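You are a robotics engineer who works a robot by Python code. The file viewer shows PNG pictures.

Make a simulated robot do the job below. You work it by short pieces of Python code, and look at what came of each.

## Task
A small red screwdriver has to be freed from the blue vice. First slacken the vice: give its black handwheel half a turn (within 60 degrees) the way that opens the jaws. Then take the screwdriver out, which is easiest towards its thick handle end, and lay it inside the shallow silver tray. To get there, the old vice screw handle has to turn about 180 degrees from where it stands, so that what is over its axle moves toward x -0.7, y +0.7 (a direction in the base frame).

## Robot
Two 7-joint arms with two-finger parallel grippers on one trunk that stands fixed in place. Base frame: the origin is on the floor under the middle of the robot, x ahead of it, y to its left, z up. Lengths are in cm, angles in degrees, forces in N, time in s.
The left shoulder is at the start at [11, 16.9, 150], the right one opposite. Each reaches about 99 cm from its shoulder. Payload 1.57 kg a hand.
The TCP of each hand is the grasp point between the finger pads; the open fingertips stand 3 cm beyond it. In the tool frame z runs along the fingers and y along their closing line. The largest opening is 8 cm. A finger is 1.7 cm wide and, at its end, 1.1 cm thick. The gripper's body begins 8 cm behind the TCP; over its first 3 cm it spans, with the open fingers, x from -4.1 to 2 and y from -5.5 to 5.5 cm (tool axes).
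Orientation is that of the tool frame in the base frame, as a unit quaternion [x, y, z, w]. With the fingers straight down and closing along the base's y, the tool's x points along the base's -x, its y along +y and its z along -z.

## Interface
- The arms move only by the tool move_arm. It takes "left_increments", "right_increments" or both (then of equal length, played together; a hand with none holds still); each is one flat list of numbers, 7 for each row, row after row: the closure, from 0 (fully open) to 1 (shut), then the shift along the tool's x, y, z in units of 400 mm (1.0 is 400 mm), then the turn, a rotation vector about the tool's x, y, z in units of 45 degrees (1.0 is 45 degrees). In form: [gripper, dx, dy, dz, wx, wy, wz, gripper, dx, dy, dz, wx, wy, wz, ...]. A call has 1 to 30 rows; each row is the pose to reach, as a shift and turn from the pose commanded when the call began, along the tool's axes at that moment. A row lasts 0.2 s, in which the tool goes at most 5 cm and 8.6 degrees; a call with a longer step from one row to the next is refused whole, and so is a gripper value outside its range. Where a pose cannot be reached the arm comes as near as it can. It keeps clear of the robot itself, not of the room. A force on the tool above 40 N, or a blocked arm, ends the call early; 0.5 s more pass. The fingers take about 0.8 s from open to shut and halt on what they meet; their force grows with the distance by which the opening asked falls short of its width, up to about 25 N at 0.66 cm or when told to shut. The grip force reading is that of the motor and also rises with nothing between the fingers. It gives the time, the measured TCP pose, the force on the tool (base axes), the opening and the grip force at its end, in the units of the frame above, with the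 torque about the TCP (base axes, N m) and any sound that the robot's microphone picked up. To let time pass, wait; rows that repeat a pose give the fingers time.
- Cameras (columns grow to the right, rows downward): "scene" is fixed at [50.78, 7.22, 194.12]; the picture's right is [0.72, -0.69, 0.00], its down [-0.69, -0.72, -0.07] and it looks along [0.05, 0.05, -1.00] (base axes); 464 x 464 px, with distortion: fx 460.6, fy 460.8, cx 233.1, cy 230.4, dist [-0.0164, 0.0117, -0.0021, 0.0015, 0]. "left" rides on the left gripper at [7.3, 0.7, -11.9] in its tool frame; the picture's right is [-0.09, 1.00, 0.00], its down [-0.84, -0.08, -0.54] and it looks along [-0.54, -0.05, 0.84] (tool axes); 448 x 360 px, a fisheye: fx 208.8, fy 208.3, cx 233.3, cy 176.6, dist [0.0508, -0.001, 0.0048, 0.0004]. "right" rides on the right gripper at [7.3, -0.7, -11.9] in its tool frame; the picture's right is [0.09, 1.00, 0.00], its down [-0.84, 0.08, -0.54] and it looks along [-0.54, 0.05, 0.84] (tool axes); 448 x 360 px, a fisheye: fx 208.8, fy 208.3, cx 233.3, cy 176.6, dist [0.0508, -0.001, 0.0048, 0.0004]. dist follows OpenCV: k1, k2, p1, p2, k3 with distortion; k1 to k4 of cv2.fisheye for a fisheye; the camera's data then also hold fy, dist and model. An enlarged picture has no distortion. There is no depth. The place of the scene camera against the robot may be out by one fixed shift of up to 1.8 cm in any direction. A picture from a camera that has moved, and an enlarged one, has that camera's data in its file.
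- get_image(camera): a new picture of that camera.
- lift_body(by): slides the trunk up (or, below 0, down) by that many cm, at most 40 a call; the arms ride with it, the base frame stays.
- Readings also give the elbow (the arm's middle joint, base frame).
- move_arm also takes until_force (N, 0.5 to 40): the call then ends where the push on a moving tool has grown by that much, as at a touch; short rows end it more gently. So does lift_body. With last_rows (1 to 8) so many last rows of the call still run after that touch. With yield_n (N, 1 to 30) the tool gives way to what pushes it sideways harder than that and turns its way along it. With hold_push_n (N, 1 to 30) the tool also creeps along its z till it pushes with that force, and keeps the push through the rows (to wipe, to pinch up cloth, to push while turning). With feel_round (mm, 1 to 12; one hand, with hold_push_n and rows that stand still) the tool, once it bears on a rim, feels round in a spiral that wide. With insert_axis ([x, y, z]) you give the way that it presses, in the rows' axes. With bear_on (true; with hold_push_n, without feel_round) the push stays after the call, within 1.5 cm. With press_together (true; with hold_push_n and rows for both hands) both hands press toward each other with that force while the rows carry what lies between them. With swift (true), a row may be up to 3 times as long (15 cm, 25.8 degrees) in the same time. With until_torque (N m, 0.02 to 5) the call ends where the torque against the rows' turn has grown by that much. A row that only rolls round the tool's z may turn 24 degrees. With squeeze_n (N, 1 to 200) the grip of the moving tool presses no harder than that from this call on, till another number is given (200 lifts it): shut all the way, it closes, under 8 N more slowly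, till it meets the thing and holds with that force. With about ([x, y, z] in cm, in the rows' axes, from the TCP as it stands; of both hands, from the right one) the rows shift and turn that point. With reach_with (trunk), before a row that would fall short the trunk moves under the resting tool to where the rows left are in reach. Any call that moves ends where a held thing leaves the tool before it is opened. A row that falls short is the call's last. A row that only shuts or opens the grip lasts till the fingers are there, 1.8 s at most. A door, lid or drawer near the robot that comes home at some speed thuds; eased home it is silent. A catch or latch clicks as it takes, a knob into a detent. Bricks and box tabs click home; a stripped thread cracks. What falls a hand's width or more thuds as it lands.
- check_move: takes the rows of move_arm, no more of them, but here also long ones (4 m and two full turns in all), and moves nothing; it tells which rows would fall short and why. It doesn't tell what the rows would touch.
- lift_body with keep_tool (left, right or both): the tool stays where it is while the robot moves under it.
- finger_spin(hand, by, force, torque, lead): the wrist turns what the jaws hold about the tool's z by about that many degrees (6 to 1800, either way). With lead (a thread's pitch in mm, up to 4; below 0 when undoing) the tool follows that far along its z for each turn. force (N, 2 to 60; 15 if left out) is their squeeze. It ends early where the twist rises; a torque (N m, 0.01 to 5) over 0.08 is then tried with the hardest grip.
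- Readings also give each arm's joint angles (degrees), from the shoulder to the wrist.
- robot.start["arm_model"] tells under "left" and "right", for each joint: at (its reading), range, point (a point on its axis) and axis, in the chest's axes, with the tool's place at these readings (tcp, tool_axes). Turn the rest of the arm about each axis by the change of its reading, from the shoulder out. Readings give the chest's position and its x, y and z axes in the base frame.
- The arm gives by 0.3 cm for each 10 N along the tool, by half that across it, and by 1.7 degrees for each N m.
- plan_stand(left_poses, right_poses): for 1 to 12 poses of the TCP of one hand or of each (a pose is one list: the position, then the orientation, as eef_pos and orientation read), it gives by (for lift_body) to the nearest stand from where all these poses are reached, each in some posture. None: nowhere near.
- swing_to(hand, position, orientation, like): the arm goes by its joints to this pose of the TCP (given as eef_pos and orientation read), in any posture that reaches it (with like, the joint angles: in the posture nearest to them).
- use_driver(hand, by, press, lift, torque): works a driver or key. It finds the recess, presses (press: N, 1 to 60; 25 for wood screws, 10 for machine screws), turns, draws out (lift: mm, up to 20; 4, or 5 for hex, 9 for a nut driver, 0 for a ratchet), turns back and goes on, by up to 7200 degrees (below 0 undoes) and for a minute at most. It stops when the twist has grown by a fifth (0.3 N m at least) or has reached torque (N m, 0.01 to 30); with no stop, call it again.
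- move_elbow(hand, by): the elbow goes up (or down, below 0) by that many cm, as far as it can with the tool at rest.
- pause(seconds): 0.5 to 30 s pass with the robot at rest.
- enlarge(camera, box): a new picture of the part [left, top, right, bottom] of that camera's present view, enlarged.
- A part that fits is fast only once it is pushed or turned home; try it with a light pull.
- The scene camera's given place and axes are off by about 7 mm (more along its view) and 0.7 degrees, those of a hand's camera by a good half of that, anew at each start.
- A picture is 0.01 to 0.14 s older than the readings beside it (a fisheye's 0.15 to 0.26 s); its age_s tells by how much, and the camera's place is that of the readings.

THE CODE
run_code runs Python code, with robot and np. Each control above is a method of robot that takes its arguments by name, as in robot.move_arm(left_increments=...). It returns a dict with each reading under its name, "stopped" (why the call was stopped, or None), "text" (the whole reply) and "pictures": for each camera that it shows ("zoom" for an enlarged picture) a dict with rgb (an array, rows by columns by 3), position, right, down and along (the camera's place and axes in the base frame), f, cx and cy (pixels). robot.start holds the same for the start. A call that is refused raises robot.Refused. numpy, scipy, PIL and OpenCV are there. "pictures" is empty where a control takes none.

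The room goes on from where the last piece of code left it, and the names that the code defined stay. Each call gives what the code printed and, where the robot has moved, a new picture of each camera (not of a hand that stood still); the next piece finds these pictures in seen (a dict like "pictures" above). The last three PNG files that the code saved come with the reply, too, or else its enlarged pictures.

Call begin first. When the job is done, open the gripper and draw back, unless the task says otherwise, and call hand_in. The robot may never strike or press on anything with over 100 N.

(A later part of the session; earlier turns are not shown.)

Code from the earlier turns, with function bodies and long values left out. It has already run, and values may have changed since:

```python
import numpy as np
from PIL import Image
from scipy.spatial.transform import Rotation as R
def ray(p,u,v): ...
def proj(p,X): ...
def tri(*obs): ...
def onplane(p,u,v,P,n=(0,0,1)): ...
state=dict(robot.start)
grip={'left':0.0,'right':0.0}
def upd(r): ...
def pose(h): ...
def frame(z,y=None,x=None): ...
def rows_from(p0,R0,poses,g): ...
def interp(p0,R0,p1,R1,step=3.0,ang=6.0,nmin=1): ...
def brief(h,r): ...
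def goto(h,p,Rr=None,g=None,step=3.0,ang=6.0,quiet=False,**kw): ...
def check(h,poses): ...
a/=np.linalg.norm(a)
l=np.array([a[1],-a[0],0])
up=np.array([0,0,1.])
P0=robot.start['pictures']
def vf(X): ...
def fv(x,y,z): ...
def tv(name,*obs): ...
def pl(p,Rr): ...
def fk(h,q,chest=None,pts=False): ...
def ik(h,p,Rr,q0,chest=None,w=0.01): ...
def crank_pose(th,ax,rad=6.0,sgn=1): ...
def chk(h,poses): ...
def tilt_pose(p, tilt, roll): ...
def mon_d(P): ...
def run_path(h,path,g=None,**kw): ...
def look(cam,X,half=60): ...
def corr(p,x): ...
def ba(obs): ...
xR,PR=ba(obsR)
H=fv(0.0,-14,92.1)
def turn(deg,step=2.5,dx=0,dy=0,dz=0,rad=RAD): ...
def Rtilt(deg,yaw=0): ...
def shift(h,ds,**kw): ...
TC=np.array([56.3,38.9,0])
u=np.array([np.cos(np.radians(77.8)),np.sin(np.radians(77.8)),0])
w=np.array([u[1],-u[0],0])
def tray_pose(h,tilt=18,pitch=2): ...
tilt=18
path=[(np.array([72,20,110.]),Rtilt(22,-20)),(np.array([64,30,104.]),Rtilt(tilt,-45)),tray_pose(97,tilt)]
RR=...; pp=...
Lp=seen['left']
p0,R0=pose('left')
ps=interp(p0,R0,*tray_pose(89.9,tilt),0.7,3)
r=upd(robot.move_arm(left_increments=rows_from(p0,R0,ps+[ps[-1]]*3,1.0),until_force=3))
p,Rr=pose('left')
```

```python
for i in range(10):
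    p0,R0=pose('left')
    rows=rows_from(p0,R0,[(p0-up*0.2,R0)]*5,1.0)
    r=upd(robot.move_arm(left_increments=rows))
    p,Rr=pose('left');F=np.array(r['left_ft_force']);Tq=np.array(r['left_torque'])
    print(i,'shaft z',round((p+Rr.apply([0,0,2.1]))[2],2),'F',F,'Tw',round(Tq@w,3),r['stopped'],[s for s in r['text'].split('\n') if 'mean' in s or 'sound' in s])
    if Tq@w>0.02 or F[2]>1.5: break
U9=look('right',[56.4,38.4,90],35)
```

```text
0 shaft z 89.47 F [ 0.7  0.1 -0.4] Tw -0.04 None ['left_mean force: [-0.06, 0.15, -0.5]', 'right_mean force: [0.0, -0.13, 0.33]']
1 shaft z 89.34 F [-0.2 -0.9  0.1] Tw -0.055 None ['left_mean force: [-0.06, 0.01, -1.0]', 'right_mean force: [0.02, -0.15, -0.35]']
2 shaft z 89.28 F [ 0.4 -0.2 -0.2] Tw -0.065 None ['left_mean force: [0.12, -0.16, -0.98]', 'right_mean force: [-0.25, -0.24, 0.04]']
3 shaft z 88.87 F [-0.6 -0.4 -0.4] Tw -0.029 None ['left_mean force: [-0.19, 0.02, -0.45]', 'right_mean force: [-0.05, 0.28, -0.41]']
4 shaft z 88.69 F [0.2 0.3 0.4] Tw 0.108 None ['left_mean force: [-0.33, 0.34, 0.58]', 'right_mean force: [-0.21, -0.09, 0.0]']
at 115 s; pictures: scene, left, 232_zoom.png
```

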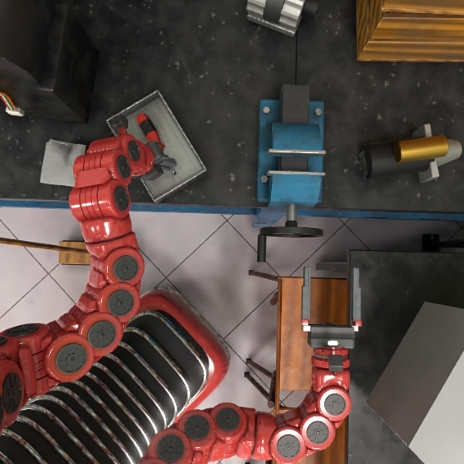

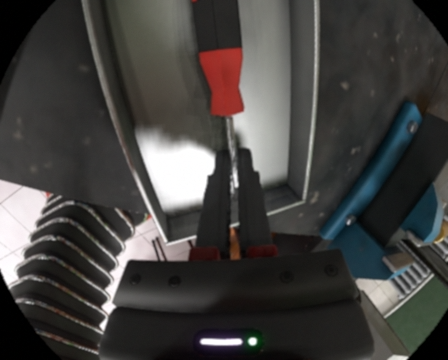

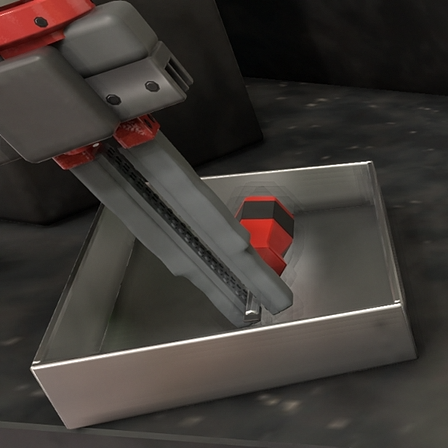

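```python
grip['left']=0.76
r=upd(robot.move_arm(left_increments=[0.88,0,0,0,0,0,0]*2+[0.76,0,0,0,0,0,0]*4));brief('left',r)
print([s for s in r['text'].split('\n') if 'sound' in s or 'mean' in s])
p0,R0=pose('left');zt=R0.apply([0,0,1])
print(chk('left',[(p0-zt*3,R0),(p0-zt*3+up*7,R0)]))
r=shift('left',[-zt*d for d in (0.5,1,2,3)]+[-zt*3+up*d for d in (1.5,3,5)])
S7=look('scene',[56.4,38.4,89],70)
U10=look('right',[56.4,38.4,90],40)
```

```text
left t 116.8 pos [54.42, 33.86, 90.63] q [0.769, 0.62, 0.084, 0.133] F [-0.8, 0.6, -1.0] T [0.0, 0.01, -0.01] open 1.94 gf 0.0 
   joints [52.3, 4.5, -28.8, 24.1, -40.9, -34.0, -155.6] elbow [35.03, 20.64, 113.49] stopped None
['left_mean force: [-0.05, -0.01, 0.19]', 'right_mean force: [0.21, -0.08, -0.25]']
every row is in reach
left t 118.8 pos [53.45, 34.2, 98.68] q [0.768, 0.621, 0.085, 0.134] F [0.8, 0.2, 0.5] T [0.01, 0.0, -0.02] open 1.94 gf 0.0 
   joints [43.3, 6.8, -29.6, 28.6, -49.2, -39.4, -159.5] elbow [36.77, 20.16, 118.11] stopped None
  vice [-29.24    0.042  98.68 ]
at 119 s; pictures: scene, right, left, 238_zoom.png, 240_zoom.png
```

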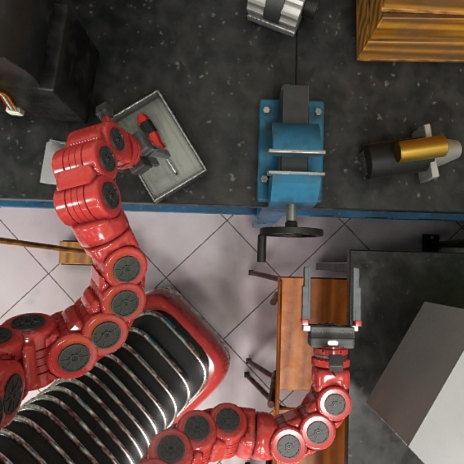

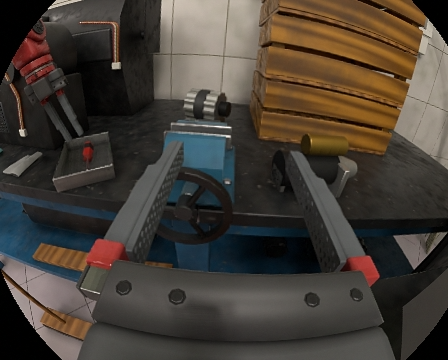

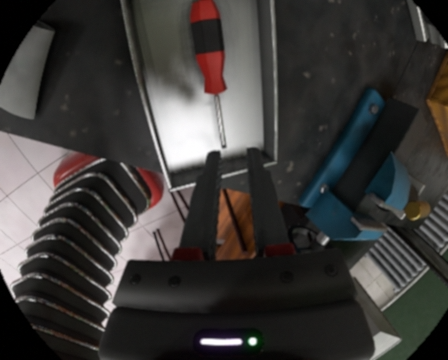

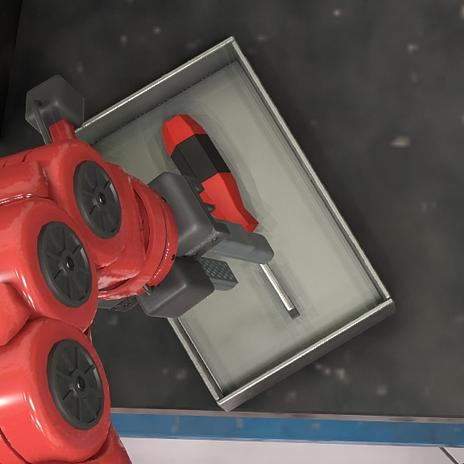

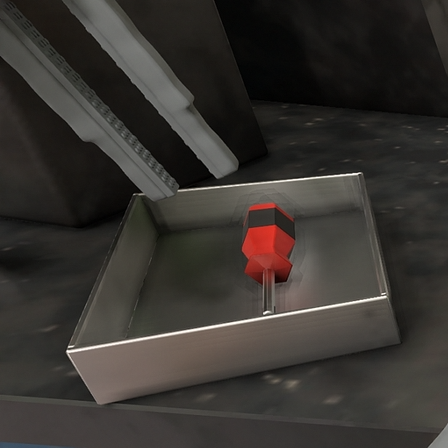

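```python
r=upd(robot.lift_body(by=7))
p0,R0=pose('left')
tp=(np.array([64,30,114.]),Rtilt(5,-30))
t=chk('left',[tp]);print(t)
if 'every row' in t: r=run_path('left',[tp],g=0.0)
else: r=upd(robot.move_arm(left_increments=[0,0,0,0,0,0,0]*3))
r=upd(robot.pause(seconds=2))
Wf=look('right',H-a*3-l*2,50)
Sf=robot.get_image(camera='scene')['pictures']['scene']
Image.fromarray(np.hstack([P0['scene']['rgb'],Sf['rgb']])).resize((1392,696),Image.LANCZOS).save('cmp.png')
im=Image.fromarray(Wf['rgb']).copy()
from PIL import ImageDraw
d=ImageDraw.Draw(im)
for th in (150,165,180,195,210):
    uu,vv=proj(corr(Wf,xR),fv(6.25*np.cos(np.radians(th)),-21.1,92.1+6.25*np.sin(np.radians(th))))
    d.ellipse([uu-2,vv-2,uu+2,vv+2],fill='yellow');d.text((uu+4,vv-4),str(th),fill='yellow')
im.save('wheel.png')
```

```text
every row is in reach
left t 122.1 pos [64.42, 30.45, 114.26] q [0.603, 0.796, 0.034, 0.029] F [0.1, 0.4, 0.1] T [0.0, 0.01, 0.02] open 7.95 gf 0.1 
   joints [54.4, 18.4, -33.2, 14.0, -38.4, -39.4, -90.4] elbow [43.75, 24.55, 134.43] stopped None
   miss [0.42 0.45 0.26] 0.3
at 124 s; pictures: scene, right, left, cmp.png, wheel.png
```

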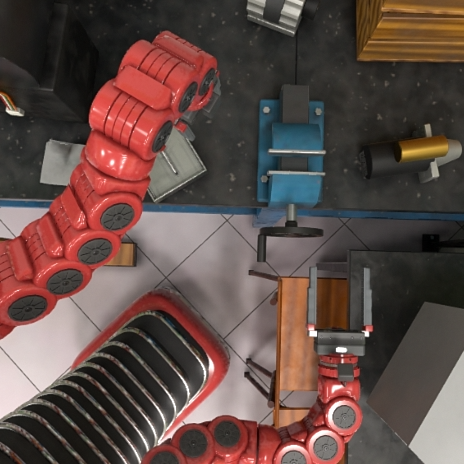

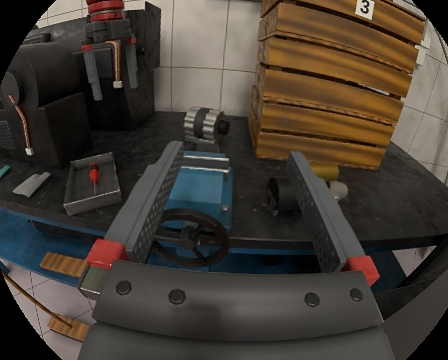

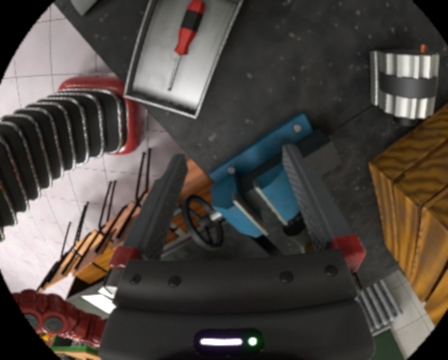

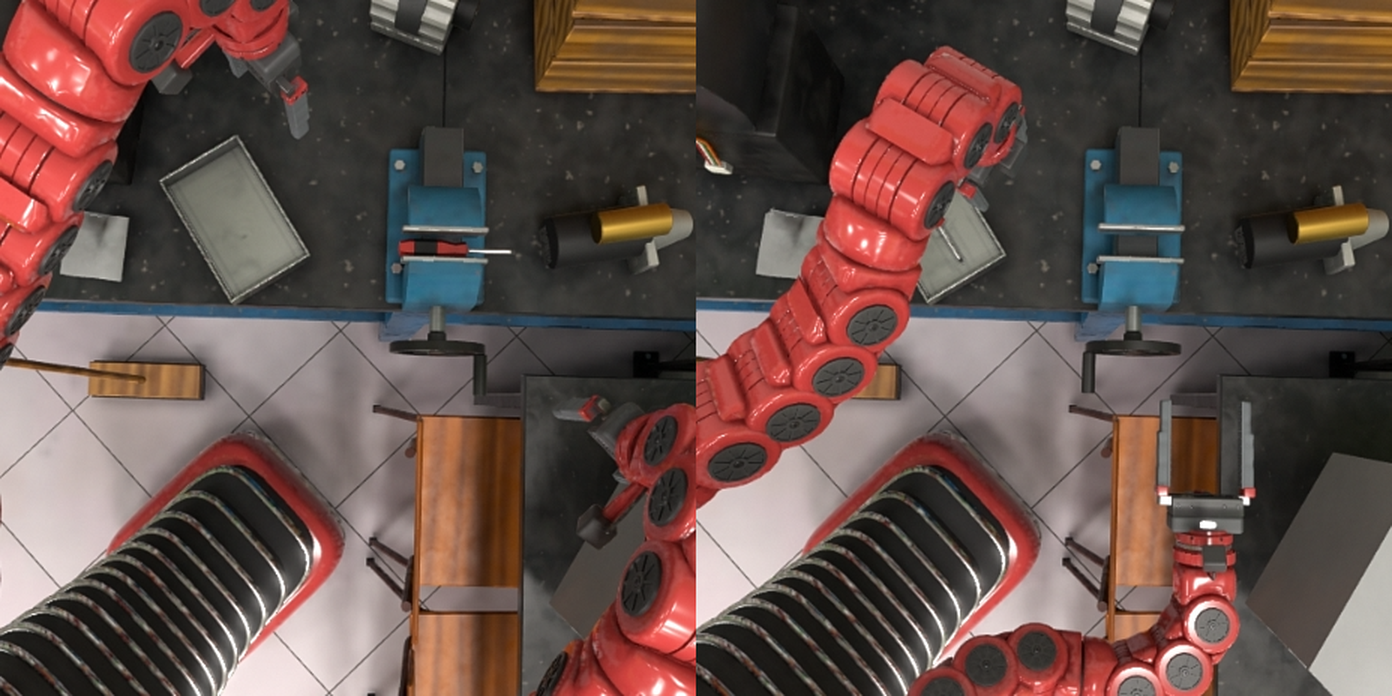

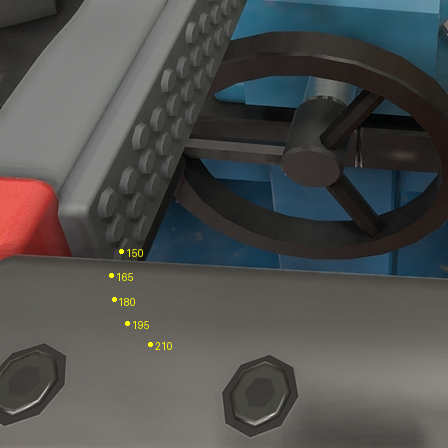

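Request:
hand_in()

```text
Handed in.
```

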